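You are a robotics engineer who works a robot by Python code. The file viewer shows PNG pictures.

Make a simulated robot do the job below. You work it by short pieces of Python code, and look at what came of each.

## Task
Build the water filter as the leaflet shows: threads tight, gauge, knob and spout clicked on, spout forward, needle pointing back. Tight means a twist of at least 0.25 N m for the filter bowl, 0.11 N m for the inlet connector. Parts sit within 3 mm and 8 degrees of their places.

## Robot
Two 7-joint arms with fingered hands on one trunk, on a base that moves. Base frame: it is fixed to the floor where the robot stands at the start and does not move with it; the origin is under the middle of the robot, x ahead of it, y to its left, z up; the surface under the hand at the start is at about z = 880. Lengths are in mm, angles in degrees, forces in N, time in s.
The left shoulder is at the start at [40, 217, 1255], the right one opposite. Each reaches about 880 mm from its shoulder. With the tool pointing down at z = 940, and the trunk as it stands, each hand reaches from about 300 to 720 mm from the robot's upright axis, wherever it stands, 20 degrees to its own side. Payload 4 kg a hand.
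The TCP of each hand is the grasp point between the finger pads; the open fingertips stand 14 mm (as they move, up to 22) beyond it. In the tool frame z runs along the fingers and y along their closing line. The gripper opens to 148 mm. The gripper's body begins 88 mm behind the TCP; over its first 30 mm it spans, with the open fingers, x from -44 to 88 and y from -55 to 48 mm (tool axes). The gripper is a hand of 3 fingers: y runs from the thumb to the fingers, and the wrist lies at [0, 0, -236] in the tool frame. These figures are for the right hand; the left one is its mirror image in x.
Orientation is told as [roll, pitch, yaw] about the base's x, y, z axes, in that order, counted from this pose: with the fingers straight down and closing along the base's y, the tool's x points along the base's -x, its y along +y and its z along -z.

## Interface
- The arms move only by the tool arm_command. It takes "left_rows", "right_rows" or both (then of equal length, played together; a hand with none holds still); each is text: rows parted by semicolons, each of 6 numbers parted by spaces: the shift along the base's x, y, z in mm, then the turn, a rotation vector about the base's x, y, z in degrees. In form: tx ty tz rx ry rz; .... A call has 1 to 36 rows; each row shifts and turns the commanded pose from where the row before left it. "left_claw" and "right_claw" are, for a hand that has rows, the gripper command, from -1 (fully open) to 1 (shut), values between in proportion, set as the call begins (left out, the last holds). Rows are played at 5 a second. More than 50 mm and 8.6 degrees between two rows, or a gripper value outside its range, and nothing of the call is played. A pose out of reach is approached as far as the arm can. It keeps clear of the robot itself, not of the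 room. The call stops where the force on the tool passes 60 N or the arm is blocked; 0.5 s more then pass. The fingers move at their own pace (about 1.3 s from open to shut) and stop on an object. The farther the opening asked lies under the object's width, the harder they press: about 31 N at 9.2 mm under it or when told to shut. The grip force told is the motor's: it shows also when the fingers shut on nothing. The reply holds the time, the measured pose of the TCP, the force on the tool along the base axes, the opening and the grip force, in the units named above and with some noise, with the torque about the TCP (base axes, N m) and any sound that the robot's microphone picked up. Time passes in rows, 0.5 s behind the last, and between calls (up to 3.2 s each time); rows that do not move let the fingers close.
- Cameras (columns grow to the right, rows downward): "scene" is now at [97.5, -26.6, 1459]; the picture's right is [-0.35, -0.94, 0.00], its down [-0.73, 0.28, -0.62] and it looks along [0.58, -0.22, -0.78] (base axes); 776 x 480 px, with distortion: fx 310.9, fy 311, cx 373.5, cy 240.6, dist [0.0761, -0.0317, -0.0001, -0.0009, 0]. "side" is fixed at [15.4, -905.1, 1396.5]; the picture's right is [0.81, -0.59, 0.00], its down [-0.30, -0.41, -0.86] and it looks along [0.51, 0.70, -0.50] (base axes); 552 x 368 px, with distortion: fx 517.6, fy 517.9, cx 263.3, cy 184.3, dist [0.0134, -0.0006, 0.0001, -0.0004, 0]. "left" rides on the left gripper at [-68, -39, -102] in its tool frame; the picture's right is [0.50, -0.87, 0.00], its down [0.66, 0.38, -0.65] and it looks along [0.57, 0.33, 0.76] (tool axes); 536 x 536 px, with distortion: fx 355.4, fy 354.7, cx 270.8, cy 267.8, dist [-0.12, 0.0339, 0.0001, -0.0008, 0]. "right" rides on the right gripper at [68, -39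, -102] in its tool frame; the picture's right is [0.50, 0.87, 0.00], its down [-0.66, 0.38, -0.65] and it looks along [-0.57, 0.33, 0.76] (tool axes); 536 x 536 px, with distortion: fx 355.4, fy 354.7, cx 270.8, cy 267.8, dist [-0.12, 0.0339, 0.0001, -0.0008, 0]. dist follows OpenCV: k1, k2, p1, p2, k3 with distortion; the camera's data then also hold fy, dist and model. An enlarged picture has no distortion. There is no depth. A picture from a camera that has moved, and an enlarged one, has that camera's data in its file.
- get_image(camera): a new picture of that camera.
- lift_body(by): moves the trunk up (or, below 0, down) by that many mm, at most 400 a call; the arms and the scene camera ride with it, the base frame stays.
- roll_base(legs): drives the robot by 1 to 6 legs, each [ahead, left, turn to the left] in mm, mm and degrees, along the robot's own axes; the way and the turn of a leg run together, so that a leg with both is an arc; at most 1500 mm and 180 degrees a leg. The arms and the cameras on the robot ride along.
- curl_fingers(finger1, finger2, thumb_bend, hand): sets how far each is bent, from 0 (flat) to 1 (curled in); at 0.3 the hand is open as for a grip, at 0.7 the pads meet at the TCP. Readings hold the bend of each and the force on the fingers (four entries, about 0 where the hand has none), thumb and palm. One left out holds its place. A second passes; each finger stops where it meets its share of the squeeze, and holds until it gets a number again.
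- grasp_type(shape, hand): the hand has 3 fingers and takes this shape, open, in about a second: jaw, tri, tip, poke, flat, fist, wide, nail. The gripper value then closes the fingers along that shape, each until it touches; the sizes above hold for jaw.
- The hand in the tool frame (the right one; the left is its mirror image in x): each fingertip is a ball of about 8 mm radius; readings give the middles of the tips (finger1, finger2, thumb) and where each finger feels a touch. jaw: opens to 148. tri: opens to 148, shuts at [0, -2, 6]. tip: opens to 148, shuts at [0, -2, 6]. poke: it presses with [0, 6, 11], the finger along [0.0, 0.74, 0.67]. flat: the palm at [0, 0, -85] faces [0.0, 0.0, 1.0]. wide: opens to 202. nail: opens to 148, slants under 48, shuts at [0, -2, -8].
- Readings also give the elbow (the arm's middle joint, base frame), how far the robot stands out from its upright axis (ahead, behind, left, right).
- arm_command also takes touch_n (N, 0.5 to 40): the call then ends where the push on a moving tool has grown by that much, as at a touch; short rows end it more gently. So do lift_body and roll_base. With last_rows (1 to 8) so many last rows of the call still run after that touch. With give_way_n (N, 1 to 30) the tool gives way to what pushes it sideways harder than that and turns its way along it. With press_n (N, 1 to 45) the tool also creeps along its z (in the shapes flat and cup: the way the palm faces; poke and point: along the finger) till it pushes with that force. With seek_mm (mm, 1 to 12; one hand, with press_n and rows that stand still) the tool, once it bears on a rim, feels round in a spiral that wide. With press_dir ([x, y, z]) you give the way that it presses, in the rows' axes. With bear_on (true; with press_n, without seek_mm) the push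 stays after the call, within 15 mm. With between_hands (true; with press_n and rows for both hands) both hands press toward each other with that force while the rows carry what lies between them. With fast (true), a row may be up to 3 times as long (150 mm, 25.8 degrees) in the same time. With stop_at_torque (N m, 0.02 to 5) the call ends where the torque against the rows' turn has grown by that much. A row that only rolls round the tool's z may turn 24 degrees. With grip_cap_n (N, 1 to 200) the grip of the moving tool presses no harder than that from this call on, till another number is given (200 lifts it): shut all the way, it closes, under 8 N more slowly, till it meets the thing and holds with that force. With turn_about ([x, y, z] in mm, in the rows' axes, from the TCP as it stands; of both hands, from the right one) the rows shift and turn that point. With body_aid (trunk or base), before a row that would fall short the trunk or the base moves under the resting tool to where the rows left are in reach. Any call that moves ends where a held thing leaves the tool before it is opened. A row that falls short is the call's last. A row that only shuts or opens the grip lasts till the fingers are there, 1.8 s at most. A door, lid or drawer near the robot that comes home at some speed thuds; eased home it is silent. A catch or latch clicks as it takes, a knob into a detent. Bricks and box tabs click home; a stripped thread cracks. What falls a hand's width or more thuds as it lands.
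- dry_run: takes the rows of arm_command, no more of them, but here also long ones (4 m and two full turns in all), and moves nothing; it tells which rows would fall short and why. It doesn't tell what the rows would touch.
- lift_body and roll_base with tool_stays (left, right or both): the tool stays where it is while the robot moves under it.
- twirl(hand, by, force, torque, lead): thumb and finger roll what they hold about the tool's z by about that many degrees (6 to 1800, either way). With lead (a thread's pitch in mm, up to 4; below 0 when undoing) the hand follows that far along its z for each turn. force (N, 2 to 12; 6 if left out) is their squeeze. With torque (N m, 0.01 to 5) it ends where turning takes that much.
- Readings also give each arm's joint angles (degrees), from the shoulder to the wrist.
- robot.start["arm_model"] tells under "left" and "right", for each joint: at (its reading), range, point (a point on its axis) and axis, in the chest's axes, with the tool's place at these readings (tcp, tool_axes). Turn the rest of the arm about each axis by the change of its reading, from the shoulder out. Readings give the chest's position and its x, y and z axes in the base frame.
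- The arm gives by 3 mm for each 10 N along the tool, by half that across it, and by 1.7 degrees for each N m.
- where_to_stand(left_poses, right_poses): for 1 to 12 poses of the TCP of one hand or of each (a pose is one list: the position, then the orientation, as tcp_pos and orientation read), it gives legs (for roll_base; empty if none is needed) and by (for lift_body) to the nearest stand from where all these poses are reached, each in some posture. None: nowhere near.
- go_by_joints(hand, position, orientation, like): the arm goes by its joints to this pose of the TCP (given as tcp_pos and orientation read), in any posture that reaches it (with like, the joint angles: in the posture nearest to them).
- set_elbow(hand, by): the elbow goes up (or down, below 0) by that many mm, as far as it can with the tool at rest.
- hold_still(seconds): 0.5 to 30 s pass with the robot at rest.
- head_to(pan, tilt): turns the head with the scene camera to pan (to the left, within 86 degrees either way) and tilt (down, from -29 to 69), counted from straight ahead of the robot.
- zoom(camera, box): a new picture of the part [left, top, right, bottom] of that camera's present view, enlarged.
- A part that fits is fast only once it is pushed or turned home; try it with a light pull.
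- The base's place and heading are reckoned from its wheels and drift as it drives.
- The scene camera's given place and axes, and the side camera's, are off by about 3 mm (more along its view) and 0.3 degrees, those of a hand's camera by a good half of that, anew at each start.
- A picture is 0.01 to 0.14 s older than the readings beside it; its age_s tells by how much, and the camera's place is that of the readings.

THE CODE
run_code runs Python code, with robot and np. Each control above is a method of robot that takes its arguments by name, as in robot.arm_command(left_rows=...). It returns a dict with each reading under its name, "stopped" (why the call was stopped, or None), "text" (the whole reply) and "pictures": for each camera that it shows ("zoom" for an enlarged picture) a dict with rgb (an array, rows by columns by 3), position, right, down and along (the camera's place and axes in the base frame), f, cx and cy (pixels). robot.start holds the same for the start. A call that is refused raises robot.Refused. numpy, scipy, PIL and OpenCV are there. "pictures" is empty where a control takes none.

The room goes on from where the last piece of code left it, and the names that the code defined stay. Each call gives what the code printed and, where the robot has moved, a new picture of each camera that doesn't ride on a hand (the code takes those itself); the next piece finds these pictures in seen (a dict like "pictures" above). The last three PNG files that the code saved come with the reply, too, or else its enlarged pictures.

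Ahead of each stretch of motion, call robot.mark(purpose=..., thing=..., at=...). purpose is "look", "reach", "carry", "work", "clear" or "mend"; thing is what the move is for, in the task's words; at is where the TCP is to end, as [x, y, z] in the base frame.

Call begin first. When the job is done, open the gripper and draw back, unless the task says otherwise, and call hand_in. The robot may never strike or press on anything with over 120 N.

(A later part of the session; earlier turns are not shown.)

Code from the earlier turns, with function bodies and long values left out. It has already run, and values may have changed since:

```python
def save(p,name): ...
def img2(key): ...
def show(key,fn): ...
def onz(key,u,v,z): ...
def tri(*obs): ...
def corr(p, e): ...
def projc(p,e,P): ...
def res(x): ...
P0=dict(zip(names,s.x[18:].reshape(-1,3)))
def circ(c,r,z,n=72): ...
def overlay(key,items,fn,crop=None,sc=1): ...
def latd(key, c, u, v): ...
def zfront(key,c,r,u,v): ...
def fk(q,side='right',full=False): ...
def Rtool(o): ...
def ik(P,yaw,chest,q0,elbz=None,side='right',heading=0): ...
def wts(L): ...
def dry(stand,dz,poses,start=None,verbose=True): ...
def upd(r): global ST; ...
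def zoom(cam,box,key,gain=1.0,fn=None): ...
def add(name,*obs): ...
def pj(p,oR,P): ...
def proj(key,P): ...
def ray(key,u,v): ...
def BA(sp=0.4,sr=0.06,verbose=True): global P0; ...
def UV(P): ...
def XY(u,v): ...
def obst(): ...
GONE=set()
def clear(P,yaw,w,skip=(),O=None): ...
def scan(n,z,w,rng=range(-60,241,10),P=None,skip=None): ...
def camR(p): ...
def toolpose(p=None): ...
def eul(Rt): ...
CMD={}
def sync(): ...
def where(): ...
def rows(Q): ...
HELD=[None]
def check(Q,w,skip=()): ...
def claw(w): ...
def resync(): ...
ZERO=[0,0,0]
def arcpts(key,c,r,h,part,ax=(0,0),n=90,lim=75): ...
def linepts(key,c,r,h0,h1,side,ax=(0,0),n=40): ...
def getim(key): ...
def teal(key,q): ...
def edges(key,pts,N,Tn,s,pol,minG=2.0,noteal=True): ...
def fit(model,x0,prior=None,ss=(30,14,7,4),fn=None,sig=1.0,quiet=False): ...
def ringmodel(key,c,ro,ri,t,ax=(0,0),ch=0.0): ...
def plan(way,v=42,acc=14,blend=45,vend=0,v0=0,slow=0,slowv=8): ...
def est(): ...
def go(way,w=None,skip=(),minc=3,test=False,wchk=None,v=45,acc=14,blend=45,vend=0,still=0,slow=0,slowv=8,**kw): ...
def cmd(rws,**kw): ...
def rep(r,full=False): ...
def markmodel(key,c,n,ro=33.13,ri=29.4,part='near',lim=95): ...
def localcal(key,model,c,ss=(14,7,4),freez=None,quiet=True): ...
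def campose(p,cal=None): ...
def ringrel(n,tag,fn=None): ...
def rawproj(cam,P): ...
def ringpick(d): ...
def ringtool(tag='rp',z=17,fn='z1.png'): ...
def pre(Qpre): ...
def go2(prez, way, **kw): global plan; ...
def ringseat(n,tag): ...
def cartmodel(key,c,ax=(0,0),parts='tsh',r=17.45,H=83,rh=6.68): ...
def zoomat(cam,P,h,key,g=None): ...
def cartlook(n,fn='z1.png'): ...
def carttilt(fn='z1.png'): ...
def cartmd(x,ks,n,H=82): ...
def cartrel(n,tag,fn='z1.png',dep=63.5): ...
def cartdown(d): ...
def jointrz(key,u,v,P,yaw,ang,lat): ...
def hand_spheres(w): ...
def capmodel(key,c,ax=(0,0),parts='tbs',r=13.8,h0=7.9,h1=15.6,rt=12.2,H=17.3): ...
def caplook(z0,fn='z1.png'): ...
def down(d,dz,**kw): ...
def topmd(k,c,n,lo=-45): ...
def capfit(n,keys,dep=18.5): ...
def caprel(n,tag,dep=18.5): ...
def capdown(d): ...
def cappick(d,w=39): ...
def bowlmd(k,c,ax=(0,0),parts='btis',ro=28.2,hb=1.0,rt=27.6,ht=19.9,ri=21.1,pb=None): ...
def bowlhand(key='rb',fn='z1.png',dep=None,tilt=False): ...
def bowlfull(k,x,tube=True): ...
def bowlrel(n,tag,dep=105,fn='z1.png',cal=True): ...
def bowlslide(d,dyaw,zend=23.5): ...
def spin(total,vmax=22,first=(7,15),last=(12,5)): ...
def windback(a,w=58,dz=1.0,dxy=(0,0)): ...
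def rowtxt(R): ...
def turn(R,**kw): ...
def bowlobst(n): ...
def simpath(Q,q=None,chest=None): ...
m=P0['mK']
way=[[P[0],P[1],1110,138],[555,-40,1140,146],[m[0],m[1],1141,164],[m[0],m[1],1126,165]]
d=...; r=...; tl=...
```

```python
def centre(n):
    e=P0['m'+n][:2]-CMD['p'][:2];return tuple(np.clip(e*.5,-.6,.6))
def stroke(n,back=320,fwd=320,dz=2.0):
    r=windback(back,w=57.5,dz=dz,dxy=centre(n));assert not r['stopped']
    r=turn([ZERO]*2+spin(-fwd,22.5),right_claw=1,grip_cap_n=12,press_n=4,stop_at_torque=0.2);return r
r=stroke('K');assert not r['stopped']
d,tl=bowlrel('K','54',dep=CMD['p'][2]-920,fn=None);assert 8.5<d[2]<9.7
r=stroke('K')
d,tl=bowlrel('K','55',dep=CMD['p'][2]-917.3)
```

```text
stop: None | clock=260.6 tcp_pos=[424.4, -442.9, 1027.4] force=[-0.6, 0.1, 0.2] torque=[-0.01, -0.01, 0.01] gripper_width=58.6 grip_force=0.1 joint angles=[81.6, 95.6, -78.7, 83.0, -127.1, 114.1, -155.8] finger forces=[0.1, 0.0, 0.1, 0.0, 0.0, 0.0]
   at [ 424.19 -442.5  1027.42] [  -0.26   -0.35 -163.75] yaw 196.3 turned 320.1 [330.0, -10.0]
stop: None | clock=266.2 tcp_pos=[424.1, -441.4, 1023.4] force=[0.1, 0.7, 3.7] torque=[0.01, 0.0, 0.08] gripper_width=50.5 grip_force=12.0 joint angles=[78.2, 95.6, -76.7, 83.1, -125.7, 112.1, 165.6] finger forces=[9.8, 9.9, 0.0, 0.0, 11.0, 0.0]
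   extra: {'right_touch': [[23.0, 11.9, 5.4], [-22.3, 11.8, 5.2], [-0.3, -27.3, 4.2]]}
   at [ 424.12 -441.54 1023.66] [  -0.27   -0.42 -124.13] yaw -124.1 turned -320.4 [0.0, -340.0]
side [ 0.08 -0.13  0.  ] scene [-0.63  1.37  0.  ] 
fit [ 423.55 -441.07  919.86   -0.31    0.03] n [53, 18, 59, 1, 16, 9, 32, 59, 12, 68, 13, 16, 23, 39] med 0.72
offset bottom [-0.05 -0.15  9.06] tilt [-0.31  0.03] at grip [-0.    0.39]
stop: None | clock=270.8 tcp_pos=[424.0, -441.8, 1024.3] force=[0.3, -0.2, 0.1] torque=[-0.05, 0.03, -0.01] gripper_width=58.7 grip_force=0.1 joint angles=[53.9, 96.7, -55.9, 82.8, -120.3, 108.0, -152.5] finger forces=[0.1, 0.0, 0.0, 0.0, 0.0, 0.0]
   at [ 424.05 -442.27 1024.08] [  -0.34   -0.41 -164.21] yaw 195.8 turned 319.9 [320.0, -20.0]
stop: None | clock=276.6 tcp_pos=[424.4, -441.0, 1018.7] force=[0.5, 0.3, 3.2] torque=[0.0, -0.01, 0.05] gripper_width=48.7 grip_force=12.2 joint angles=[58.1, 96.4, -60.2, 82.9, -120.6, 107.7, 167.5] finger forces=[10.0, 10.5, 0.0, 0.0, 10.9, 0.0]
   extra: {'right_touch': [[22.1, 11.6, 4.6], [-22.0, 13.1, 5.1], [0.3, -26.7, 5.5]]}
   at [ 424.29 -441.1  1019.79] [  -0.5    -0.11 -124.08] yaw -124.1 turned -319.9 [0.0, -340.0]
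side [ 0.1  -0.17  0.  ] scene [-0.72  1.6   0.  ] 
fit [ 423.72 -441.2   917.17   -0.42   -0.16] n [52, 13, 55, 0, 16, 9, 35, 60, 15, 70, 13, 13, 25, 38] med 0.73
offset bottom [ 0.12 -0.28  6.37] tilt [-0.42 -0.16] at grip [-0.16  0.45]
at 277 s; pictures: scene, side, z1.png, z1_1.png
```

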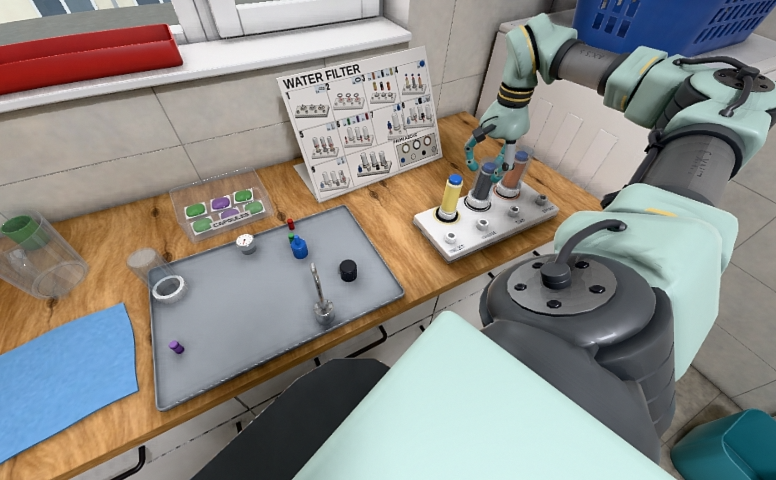

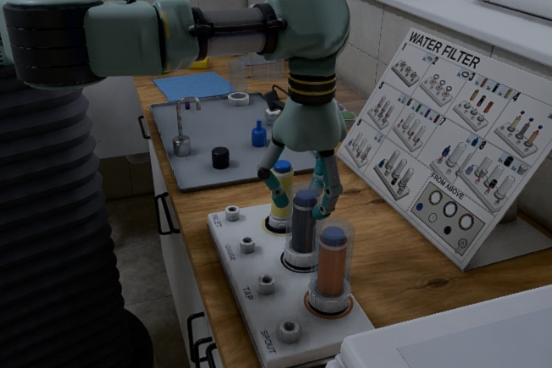

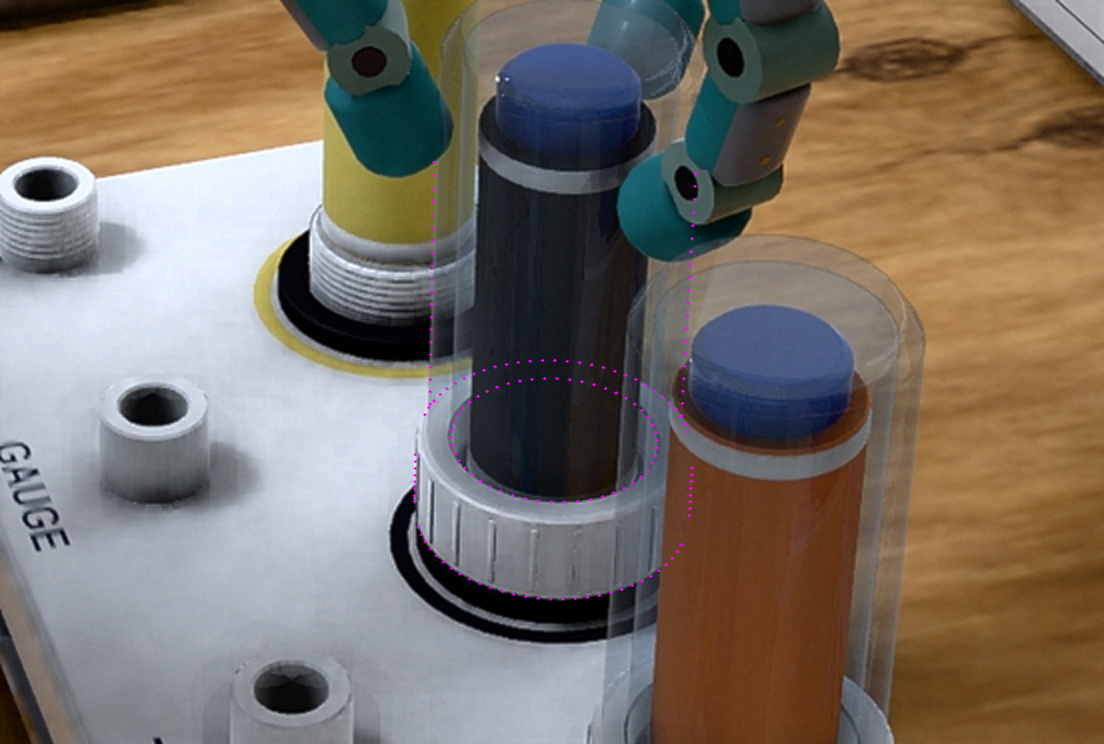

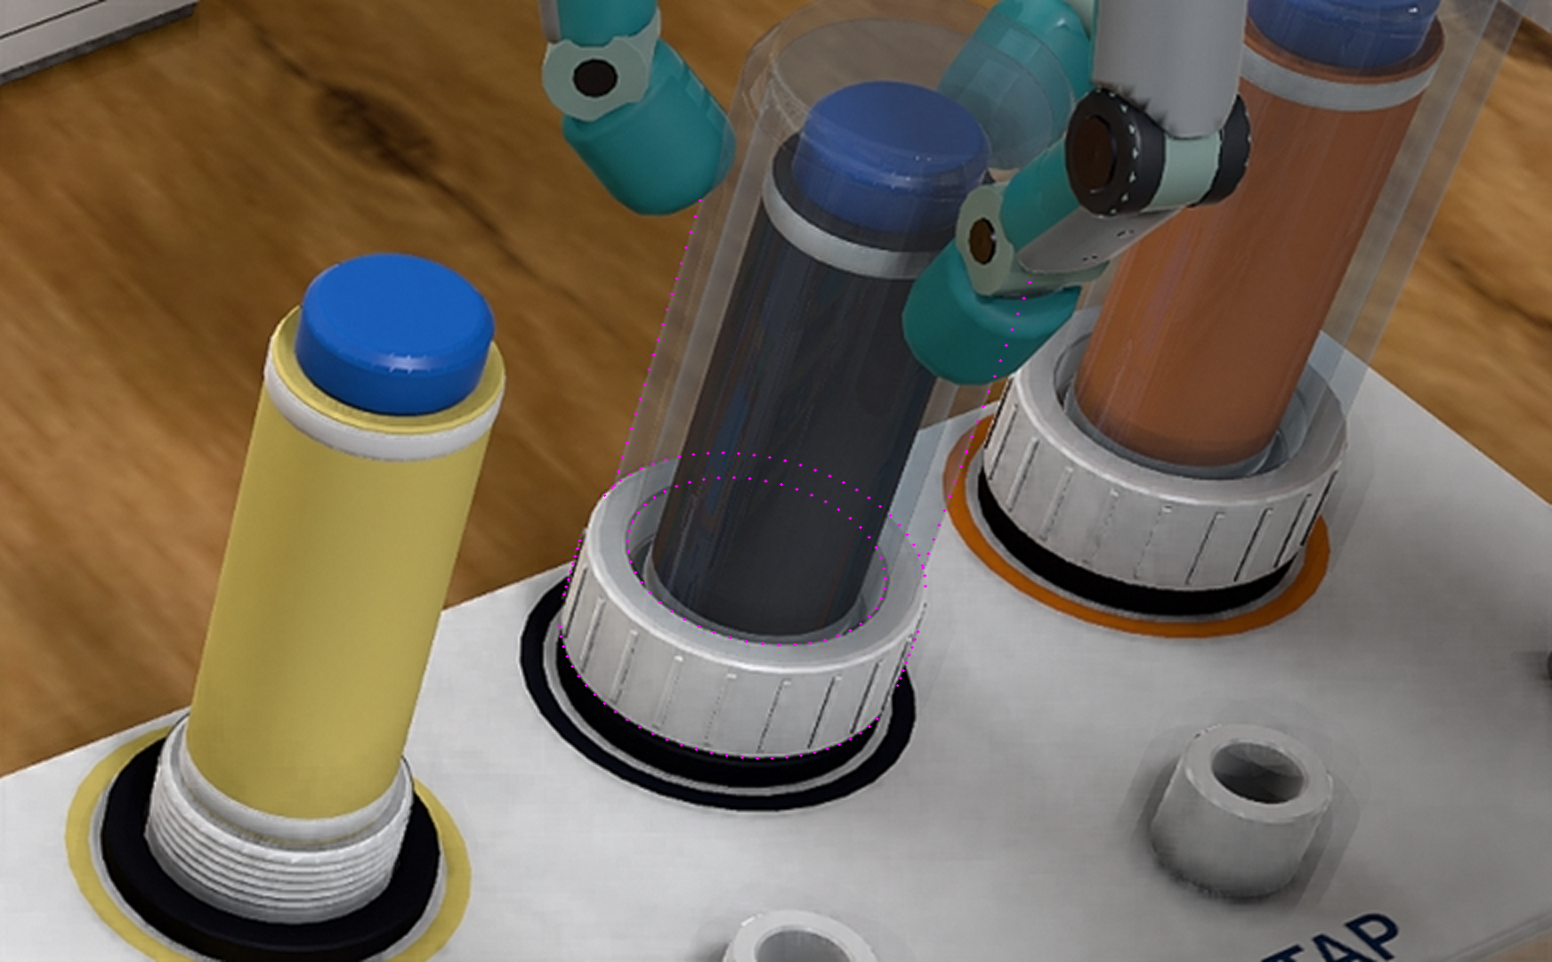

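```python
def tighten(n):
    r=windback(225,w=57.5,dz=2.5,dxy=centre(n));assert not r['stopped']
    return turn([ZERO]*2+[[0,0,0,0,0,-a] for a in [7,16,22,22,20,14,9,7]+[5]*16],right_claw=1,grip_cap_n=12,press_n=4,stop_at_torque=0.35)
r=tighten('K')
d,tl=bowlrel('K','56',dep=CMD['p'][2]-916.1)
```

```text
stop: None | clock=280.3 tcp_pos=[423.8, -442.8, 1021.5] force=[0.2, 0.7, -0.9] torque=[-0.02, 0.02, -0.02] gripper_width=58.1 grip_force=0.1 joint angles=[40.5, 98.5, -46.7, 83.1, -114.6, 102.5, -55.5] finger forces=[0.0, 0.0, 0.0, 0.1, 0.1, 0.0]
   at [ 422.98 -442.66 1022.  ] [ -0.04  -0.36 101.1 ] yaw 101.1 turned 225.2 [230.0, -120.0]
stop: stopped in row 16 (right hand): the torque grew by the amount asked; the commanded pose is now the measured one | clock=285.3 tcp_pos=[422.3, -438.6, 1018.6] force=[-1.1, 1.0, 2.9] torque=[0.01, -0.05, 0.32] gripper_width=48.0 grip_force=11.8 joint angles=[44.3, 97.9, -50.0, 83.4, -116.1, 103.3, 85.8] finger forces=[10.2, 12.1, 0.0, 0.0, 11.1, 0.1]
   extra: {'right_touch': [[22.9, 12.2, 4.6], [-23.1, 13.3, 4.8], [-0.8, -25.5, 5.7]], 'stopped in row 16 (right hand)': 'the torque grew by the amount asked; the commanded pose is now the measured one'}
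   at [ 423.   -440.18 1018.53] [ -0.21   0.16 -40.37] yaw -40.4 turned -141.5 [80.0, -260.0]
side [ 0.09 -0.14  0.  ] scene [-0.75  1.53  0.  ] 
fit [ 423.6  -441.05  916.09   -0.24   -0.11] n [52, 4, 58, 0, 16, 11, 34, 60, 15, 64, 13, 16, 40, 40] med 0.68
offset bottom [ 0.   -0.13  5.29] tilt [-0.24 -0.11] at grip [-0.19  0.28]
at 285 s; pictures: scene, side, z1.png, z1_1.png
```

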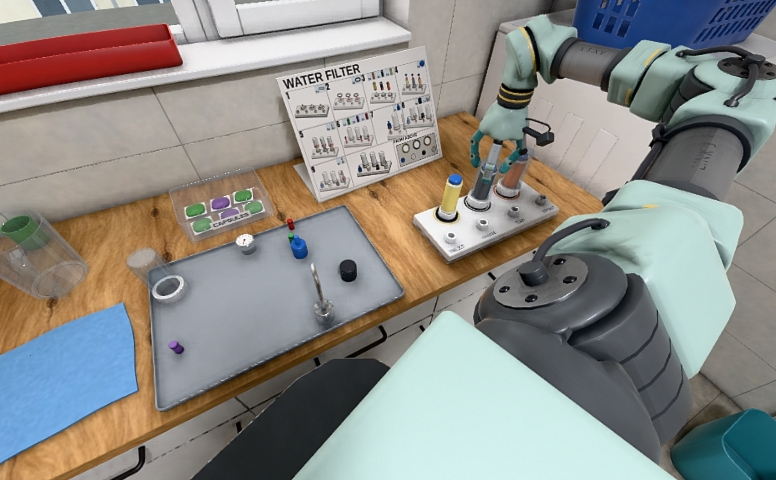

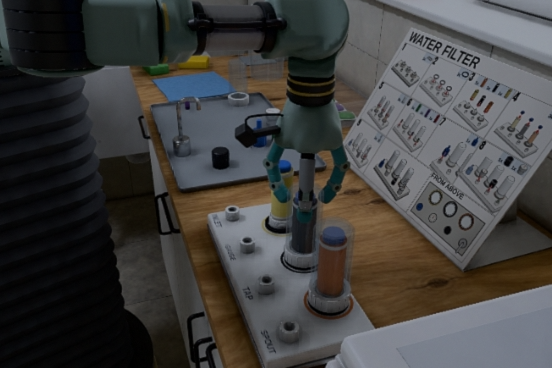

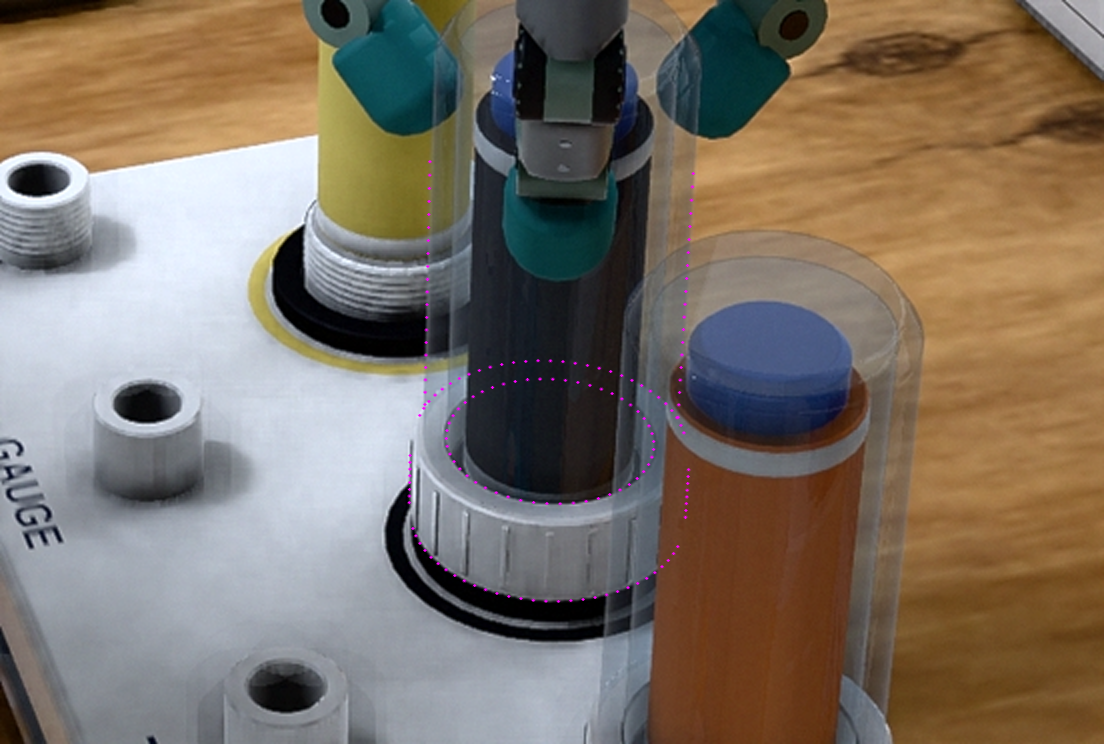

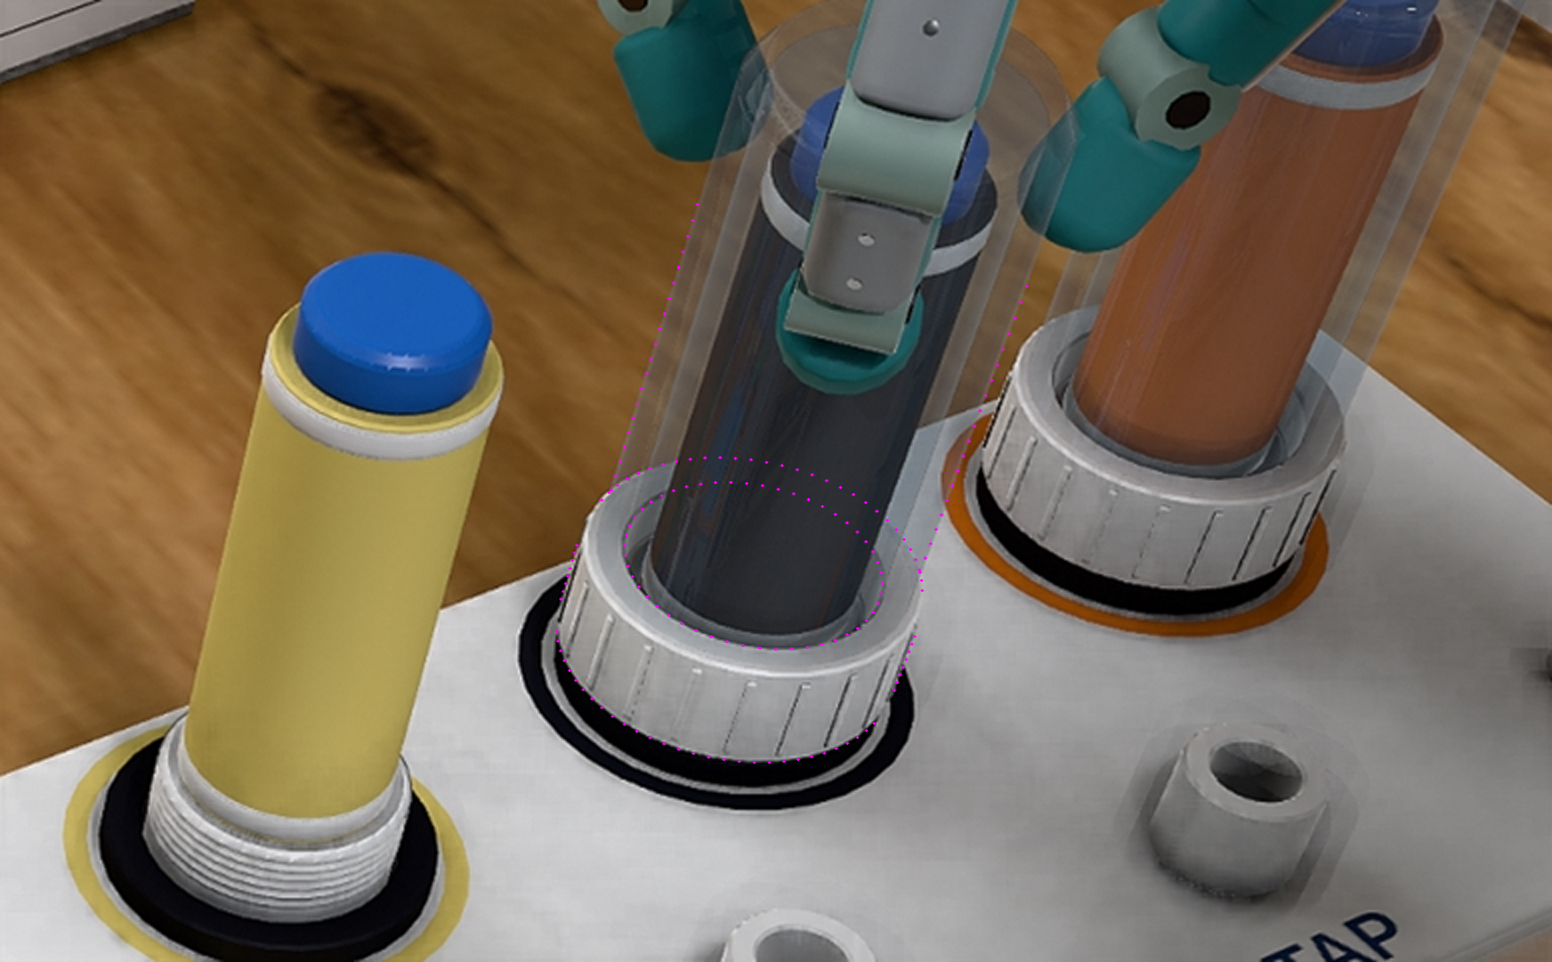

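```python
HELD[0]=None;bowlobst('K')
b=P0['bowl3']+[.3,.8,0];P=CMD['p']
way=[[P[0],P[1],1066,-36],[b[0]-35,b[1]-70,1058,70],[b[0],b[1],1048,82],[b[0],b[1],987,85]]
Q=go2([0],way,w=70,test=True,blend=[(16,40),40,(40,35)]);print(np.round(Q))
robot.mark(purpose='reach',thing='filter bowl',at=[b[0],b[1],987])
r=go2([0],way,w=70,blend=[(16,40),40,(40,35)])
print(r['right_elbow'],r['chest position'])
d=bowlhand()
```

```text
rows 23 clear (7.9, 'Kcart', array([ 423., -440., 1019.,  -40.])) every row is in reach
[[ 423. -440. 1019.  -40.]
 [ 423. -440. 1019.  -40.]
 [ 423. -440. 1028.  -39.]
 [ 423. -440. 1051.  -37.]
 [ 436. -413. 1065.  -31.]
 [ 455. -373. 1065.  -24.]
 [ 474. -334. 1065.  -16.]
 [ 494. -294. 1064.   -9.]
 [ 513. -254. 1063.   -2.]
 [ 532. -214. 1063.    5.]
 [ 551. -175. 1062.   13.]
 [ 570. -135. 1062.   20.]
 [ 590.  -95. 1061.   27.]
 [ 609.  -55. 1061.   35.]
 [ 628.  -16. 1060.   42.]
 [ 647.   24. 1060.   49.]
 [ 666.   64. 1059.   57.]
 [ 686.  104. 1058.   64.]
 [ 705.  143. 1056.   71.]
 [ 724.  181. 1051.   78.]
 [ 735.  204. 1030.   82.]
 [ 736.  206. 1006.   84.]
 [ 736.  206.  992.   85.]
 [ 736.  206.  987.   85.]]
rows 23 clear (7.9, 'Kcart', array([ 423., -440., 1019.,  -40.])) every row is in reach
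stop: None | clock=291.3 tcp_pos=[738.3, 206.1, 986.3] force=[-0.9, 0.3, 0.5] torque=[0.03, -0.02, -0.02] gripper_width=70.6 grip_force=0.1 joint angles=[86.3, 4.7, -84.3, 53.5, -133.2, 112.3, 18.1] finger forces=[0.1, 0.1, 0.0, 0.0, 0.1, 0.0]
   est [737.01 206.3  987.1 ] aim [736.38 206.4  987.    85.  ] [-0.22  0.05 84.33]
[527.5, 16.7, 1217.1] [126.1, 230.2, 1239.0]
fit [735.77 207.69 884.87] n [51, 60, 100] med 0.86
rel [  -0.57    1.3  -103.12] tool [ -1.33   1.08 103.12] [-0.22  0.05 84.33]
at 291 s; pictures: scene, side, z1.png
```

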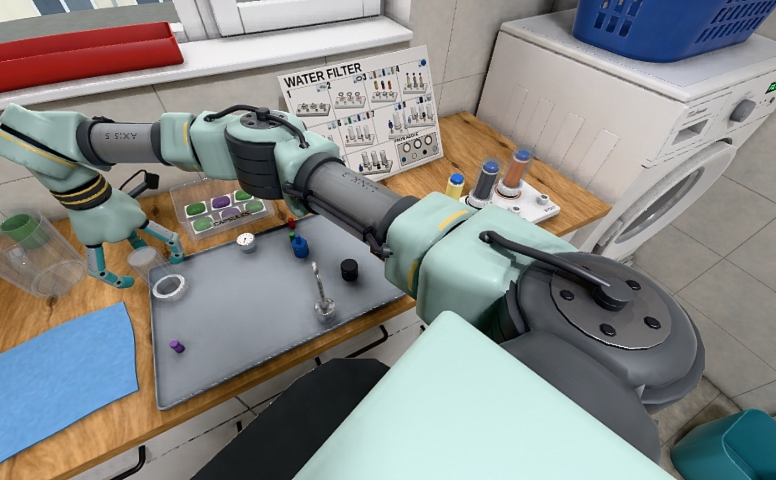

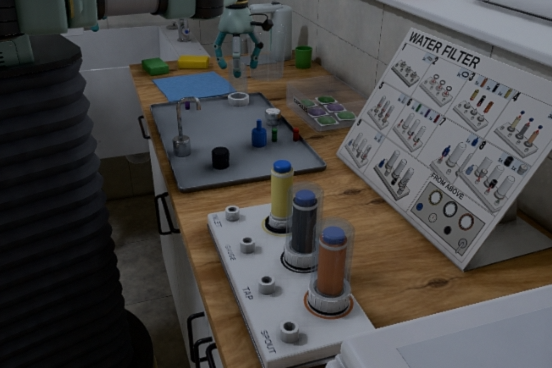

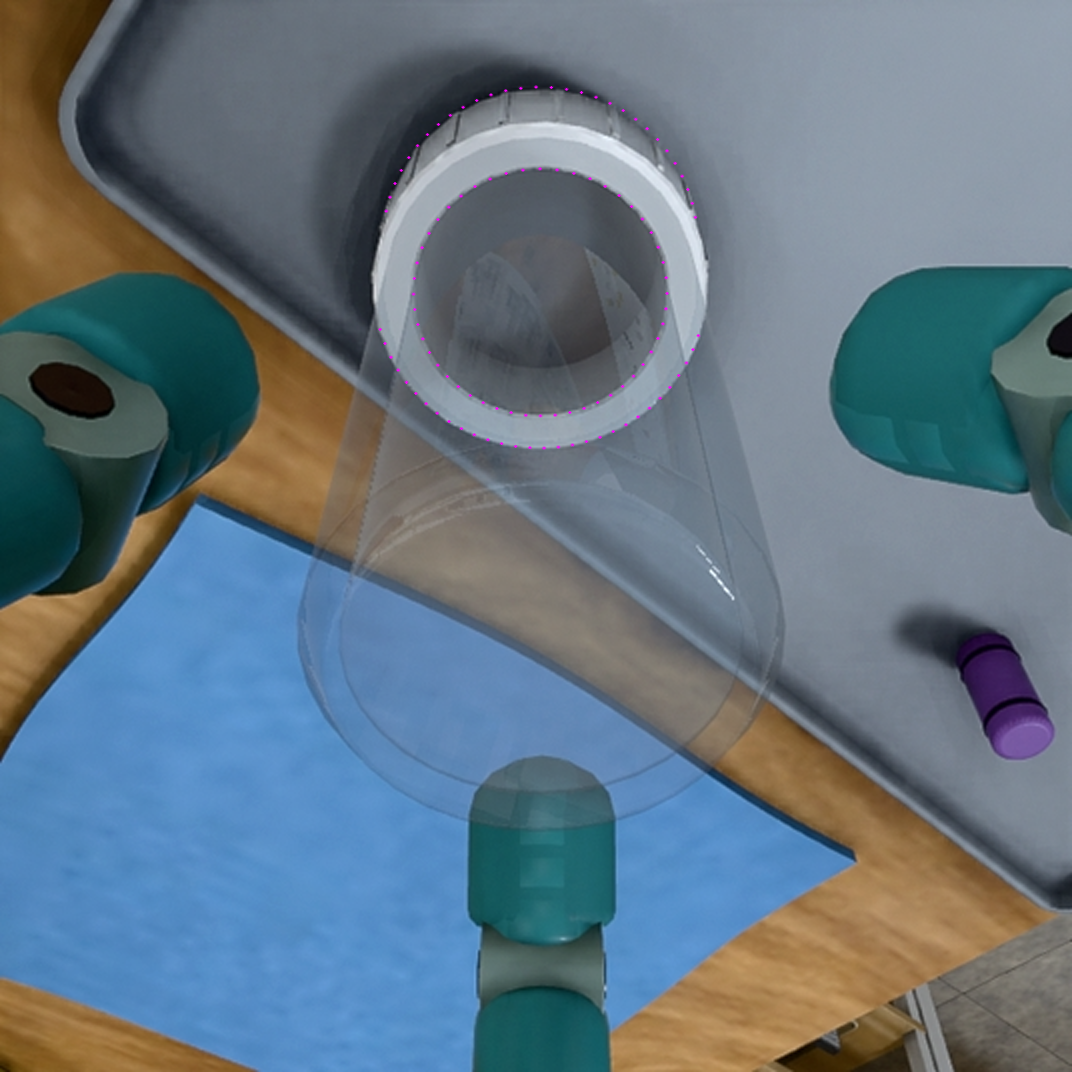

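```python
r=cmd([[0,.4,1.5]]+[ZERO]*4,right_claw=1,grip_cap_n=14)
d=bowlhand(fn=None);assert 44<r['right_gripper_width']<51 and r['right_grip_force']>10
GONE.add('bowl3');HELD[0]=(28.8,105)
P=CMD['p'];m=P0['mY']
way=[[P[0],P[1],1060,90],[590,-80,1140,140],[m[0],m[1],1141,182],[m[0],m[1],1126,184]]
Q=go2([0,2,6],way,test=True,blend=[(45,50),(90,90),(25,10)],skip=('Ycart',));print(np.round(Q))
robot.mark(purpose='carry',thing='filter bowl',at=[m[0],m[1],1030])
r=go2([0,2,6],way,blend=[(45,50),(90,90),(25,10)],skip=('Ycart',))
print(r["right joints allow a turn about the tool's z of"],r['chest position'])
d,tl=bowlrel('Y','60')
```

```text
stop: None | clock=293.7 tcp_pos=[737.8, 204.7, 987.2] force=[-1.1, -1.0, 0.7] torque=[-0.02, 0.0, 0.02] gripper_width=47.0 grip_force=13.9 joint angles=[86.4, 4.9, -84.4, 53.8, -133.1, 112.4, 18.2] finger forces=[11.2, 11.1, 0.0, 0.0, 11.7, 0.0]
   extra: {'right_mean force': [0.33, 0.11, -0.05], 'right_touch': [[23.1, 13.2, 5.6], [-21.8, 14.3, 4.5], [-1.2, -23.0, 5.2]]}
   at [737.54 204.7  987.14] [-0.1   0.13 84.28]
fit [735.69 205.63 883.09] n [55, 60, 99] med 0.85
rel [  -1.59    0.92 -103.99] tool [ -0.99   1.85 103.99] [-0.1   0.13 84.28]
rows 22 clear (6.2, 'held-rim', array([738., 205., 995.,  84.])) every row is in reach
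[[ 738.  205.  987.   84.]
 [ 738.  205.  987.   84.]
 [ 738.  205.  989.   84.]
 [ 738.  205.  995.   84.]
 [ 738.  205. 1009.   86.]
 [ 736.  202. 1036.   88.]
 [ 723.  177. 1066.   95.]
 [ 704.  139. 1078.  102.]
 [ 684.  101. 1089.  108.]
 [ 664.   62. 1100.  115.]
 [ 644.   24. 1111.  122.]
 [ 624.  -14. 1121.  128.]
 [ 604.  -53. 1130.  135.]
 [ 584.  -93. 1136.  142.]
 [ 564. -132. 1140.  148.]
 [ 544. -172. 1140.  154.]
 [ 523. -212. 1140.  160.]
 [ 503. -252. 1141.  167.]
 [ 484. -291. 1141.  173.]
 [ 468. -321. 1141.  177.]
 [ 457. -342. 1139.  181.]
 [ 453. -351. 1131.  183.]
 [ 453. -351. 1126.  184.]]
rows 22 clear (6.2, 'held-rim', array([738., 205., 995.,  84.])) every row is in reach
stop: None | clock=299.4 tcp_pos=[451.6, -349.6, 1122.3] force=[0.4, -0.2, -1.4] torque=[-0.01, 0.01, 0.02] gripper_width=47.0 grip_force=13.7 joint angles=[133.0, 90.1, -110.4, 96.4, -146.1, 146.5, -145.3] finger forces=[11.3, 11.3, 0.0, 0.0, 12.2, 0.0]
   extra: {'right_touch': [[22.5, 13.1, 4.1], [-23.3, 13.8, 4.5], [-0.9, -23.9, 4.7]]}
   est [ 452.44 -350.18 1123.72] aim [ 453.24 -350.92 1126.    184.  ] [  -0.4     0.16 -176.32]
[310.0, -20.0] [122.8, 228.3, 1241.7]
side [0.25 0.31 0.  ] scene [-0.4  1.2  0. ] 
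fit [ 451.89 -351.07 1018.37    0.54   -0.08] n [55, 60, 100, 13, 16, 19, 29, 59, 60, 100, 16, 16, 40, 32] med 0.58
offset bottom [ -1.35  -0.15 107.57] tilt [ 0.54 -0.08] at grip [-1.49 -1.08]
at 299 s; pictures: scene, side, z1.png, z1_1.png
```

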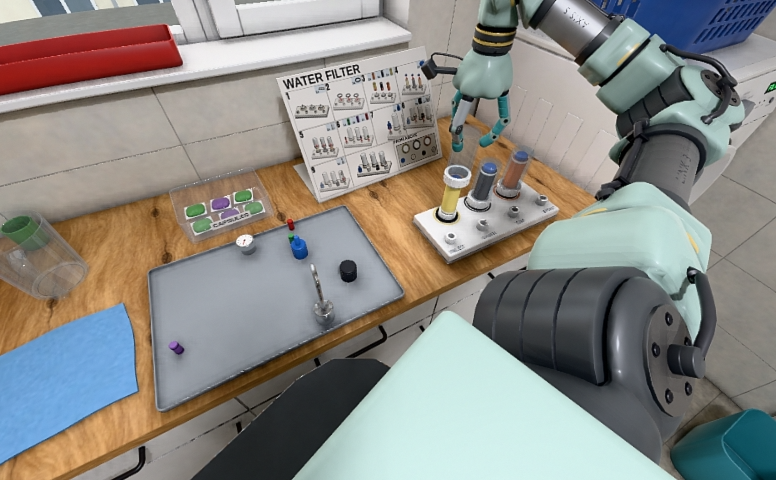

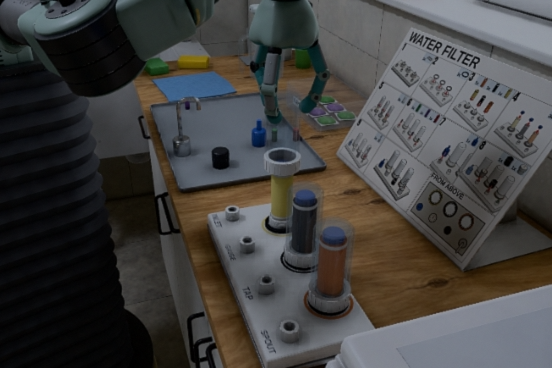

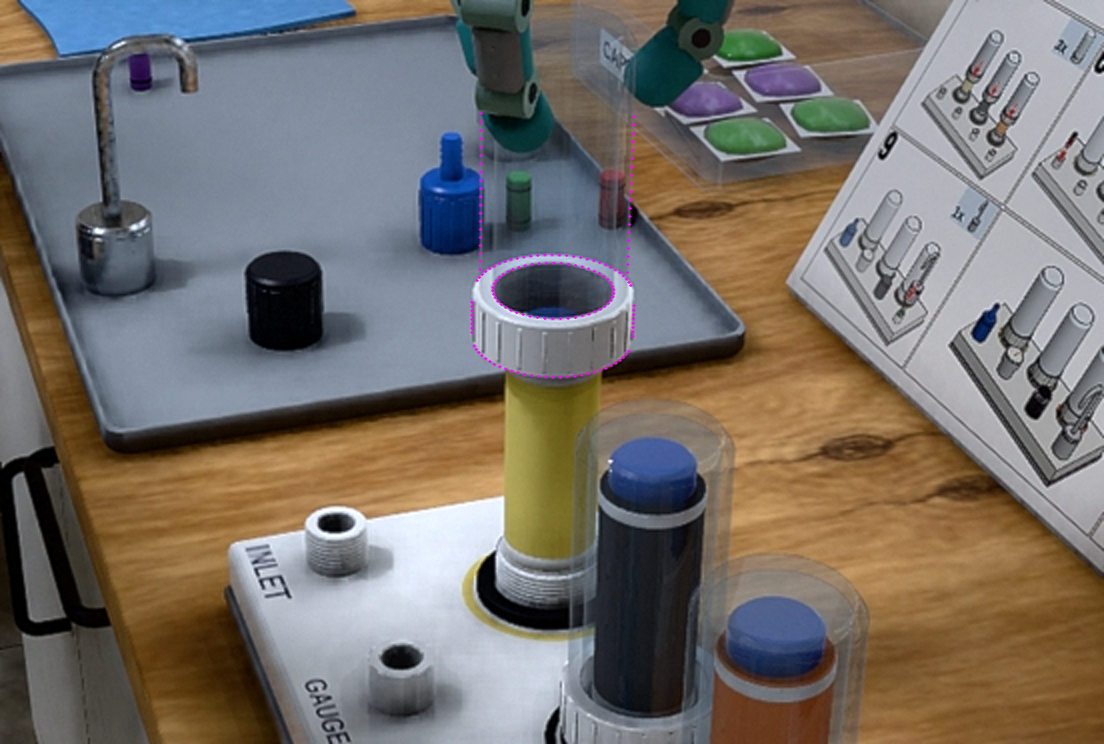

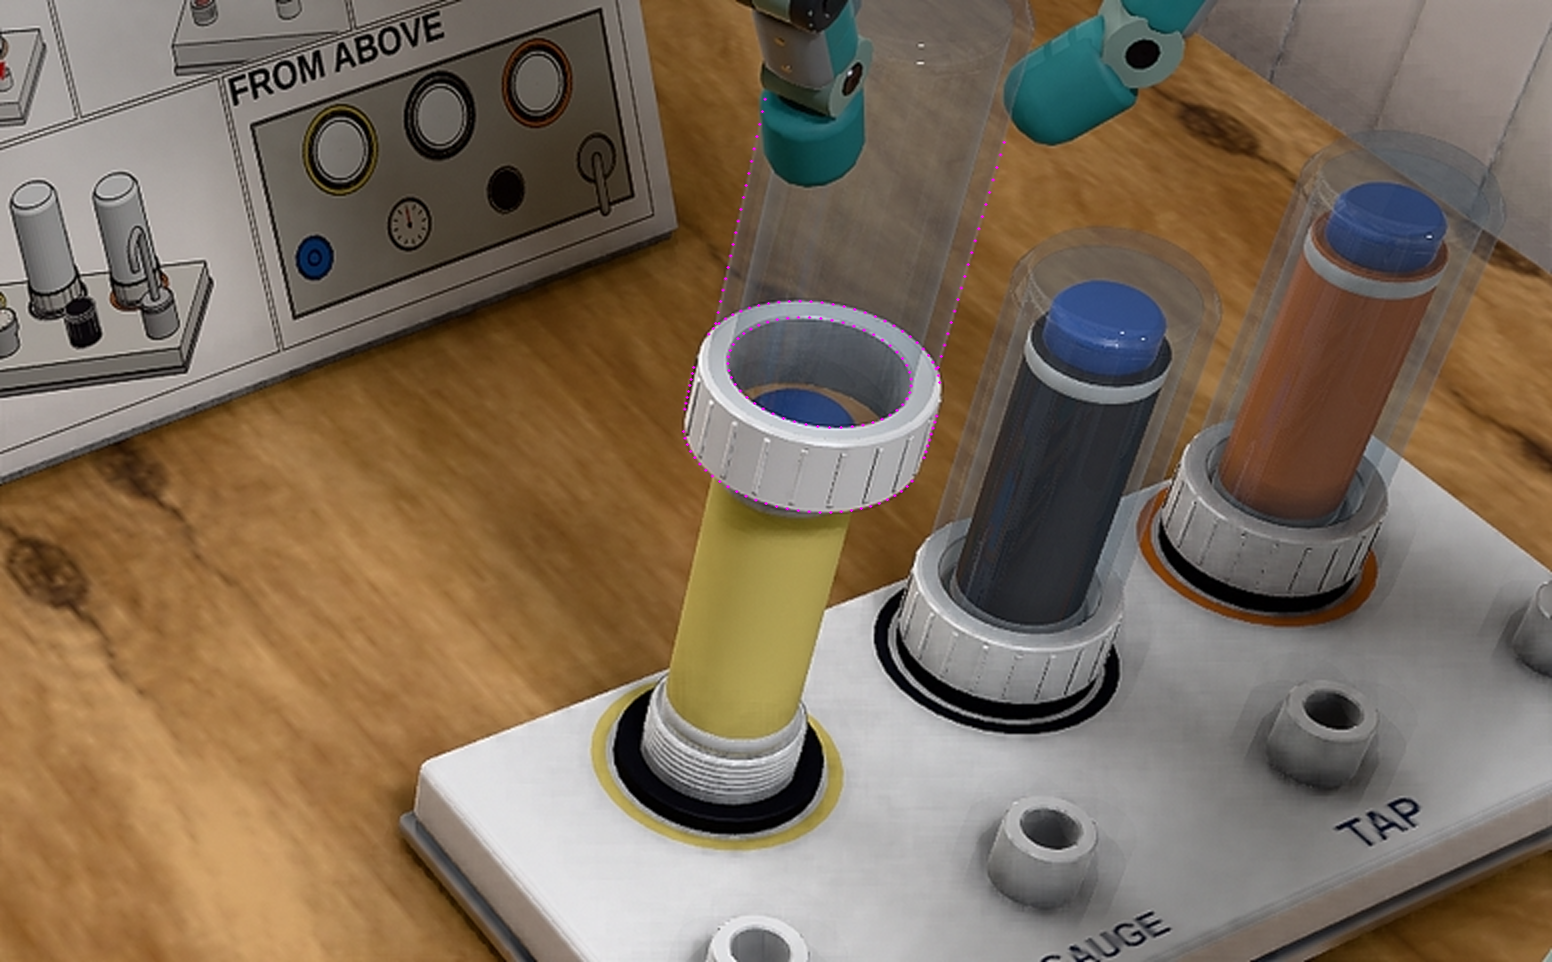

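```python
r=bowlslide(np.array([-.6,-.2,d[2]]),36)
d,tl=bowlrel('Y','61')
```

```text
every row is in reach
stop: None | clock=303.6 tcp_pos=[454.9, -350.3, 1040.0] force=[0.0, 0.2, -1.5] torque=[0.02, 0.05, -0.02] gripper_width=46.9 grip_force=14.0 joint angles=[123.4, 93.5, -114.7, 99.7, -132.4, 122.0, -165.0] finger forces=[11.9, 10.9, 0.0, 0.1, 13.1, 0.0]
   extra: {'right_touch': [[23.0, 12.9, 4.8], [-22.5, 13.0, 4.1], [-1.8, -24.9, 5.0]]}
   at [ 454.17 -351.12 1039.8 ] [  -0.04    0.15 -139.92]
[340.0, 0.0]
side [0.16 0.03 0.  ] scene [-0.39  1.13  0.  ] 
fit [ 455.01 -352.18  934.84   -0.17   -0.54] n [42, 14, 53, 6, 16, 16, 29, 58, 18, 70, 9, 16, 40, 40] med 0.99
offset bottom [ 1.77 -1.26 24.04] tilt [-0.17 -0.54] at grip [ 0.83 -0.97]
at 304 s; pictures: scene, side, z1.png, z1_1.png
```

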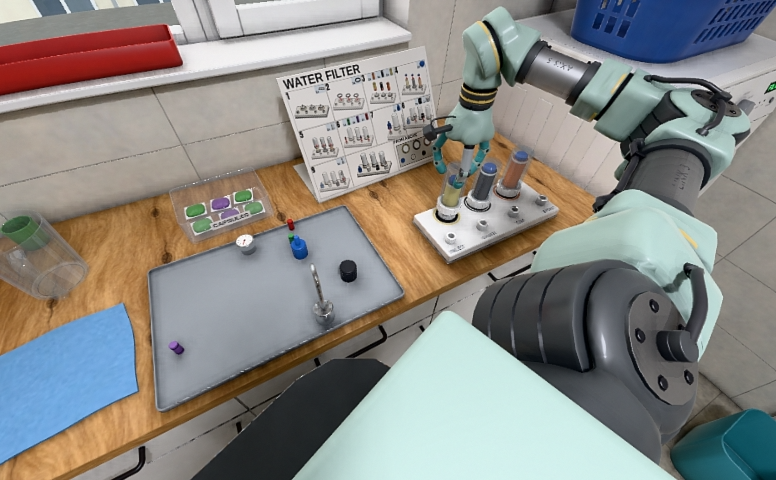

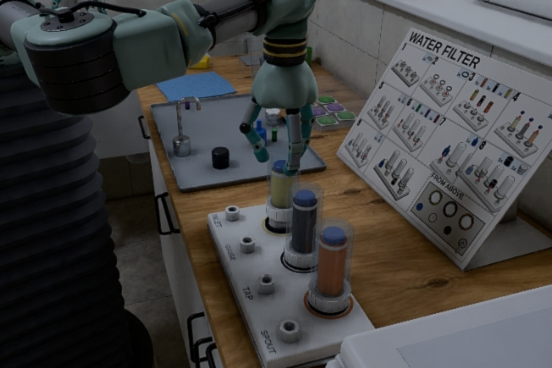

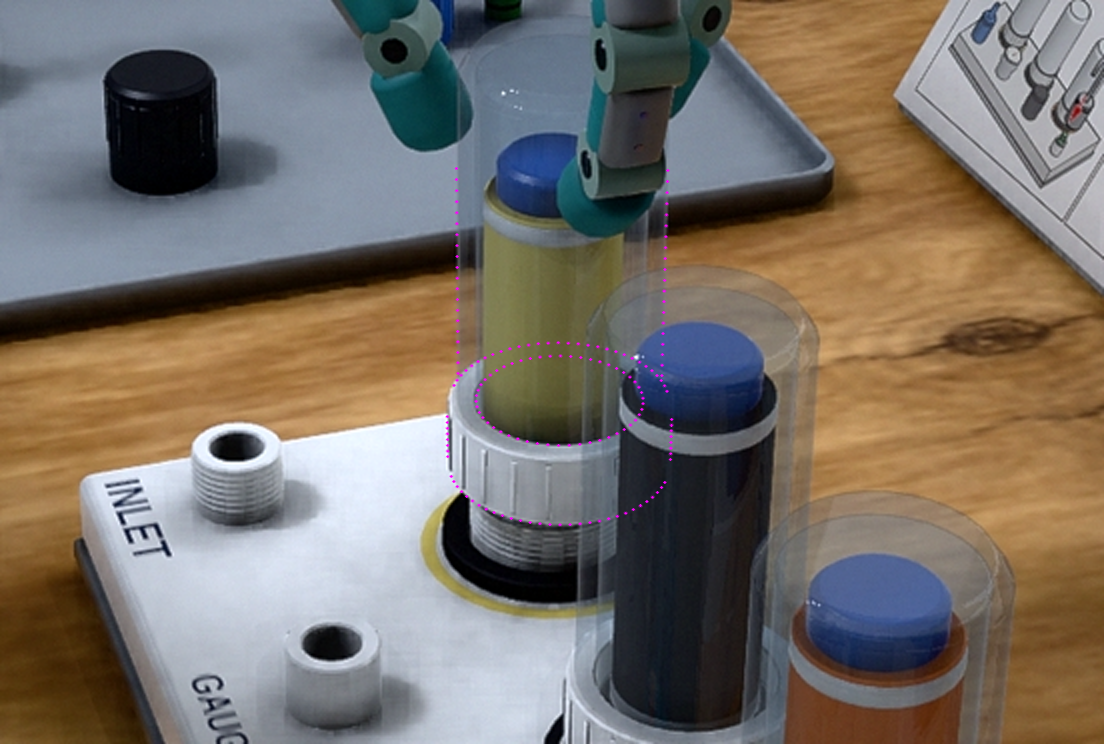

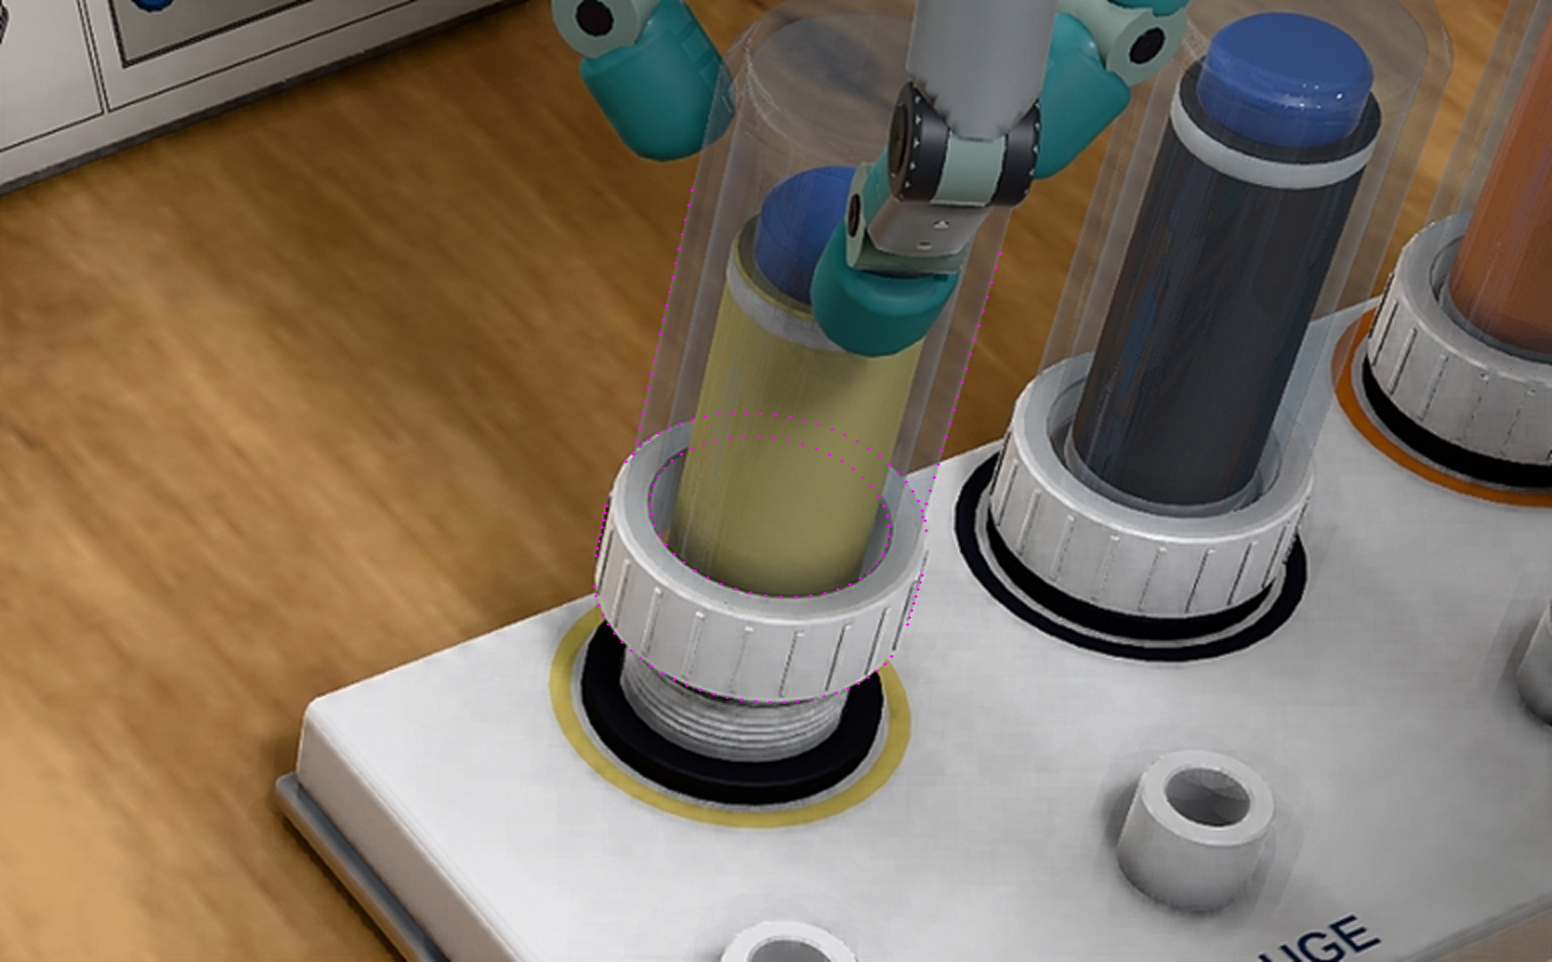

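```python
r=cmd([[-1.0,.8,-1.0],[-.5,.4,-1.6]]+[[0,0,-1.6]]*9,touch_n=4)
d,tl=bowlrel('Y','62',fn='z1.png')
if 13.5<d[2]<15.5 and np.hypot(*tl)<1.2 and np.hypot(d[0],d[1])<.9:
    robot.mark(purpose='work',thing='filter bowl',at=[m[0],m[1],1020])
    r=turn(spin(-325,22.5),press_n=4,stop_at_torque=0.2)
    d,tl=bowlrel('Y','63')
```

```text
stop: stopped in row 11 (right hand): the force on the tool changed by as much as was asked; the commanded pose now lies on the row's line, as far along as the tool got | clock=306.3 tcp_pos=[452.5, -348.7, 1029.8] force=[-1.2, -0.3, -0.4] torque=[0.01, 0.03, 0.01] gripper_width=47.1 grip_force=14.3 joint angles=[122.2, 93.7, -115.3, 99.9, -131.2, 119.5, -163.4] finger forces=[12.0, 11.6, 0.0, 0.0, 13.5, 0.1]
   extra: {'right_touch': [[23.2, 12.7, 4.9], [-23.0, 13.9, 4.5], [-1.0, -24.4, 4.6]], 'stopped in row 11 (right hand)': "the force on the tool changed by as much as was asked; the commanded pose now lies on the row's line, as far along as the tool got"}
   at [ 452.93 -349.45 1029.91] [  -0.24   -0.07 -139.96]
side [ 0.1  -0.04  0.  ] scene [-0.58  1.3   0.  ] 
fit [ 453.3  -351.13  925.21   -0.21   -0.14] n [44, 15, 54, 3, 16, 11, 29, 60, 15, 67, 15, 15, 39, 40] med 0.78
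offset bottom [ 0.06 -0.21 14.41] tilt [-0.21 -0.14] at grip [-0.18  0.16]
stop: None | clock=310.6 tcp_pos=[453.4, -349.0, 1026.7] force=[-1.6, -4.2, 1.9] torque=[-0.01, 0.01, 0.07] gripper_width=47.3 grip_force=13.5 joint angles=[106.0, 93.2, -100.9, 99.9, -129.2, 117.1, 163.0] finger forces=[11.4, 12.5, 0.0, 0.1, 13.1, 0.0]
   extra: {'right_touch': [[21.8, 12.4, 5.2], [-22.9, 13.1, 5.2], [-1.4, -24.8, 5.5]]}
   at [ 453.47 -349.42 1027.33] [  -0.29    0.04 -104.9 ] yaw -104.9 turned -324.9 [10.0, -330.0]
side [0.17 0.04 0.  ] scene [-0.33  1.22  0.  ] 
fit [ 453.31 -351.33  922.41   -0.57   -0.09] n [45, 16, 58, 3, 16, 2, 20, 60, 15, 66, 16, 16, 25, 33] med 0.63
offset bottom [ 0.07 -0.41 11.61] tilt [-0.57 -0.09] at grip [-0.09  0.57]
at 311 s; pictures: scene, side, z1.png, z1_1.png
```

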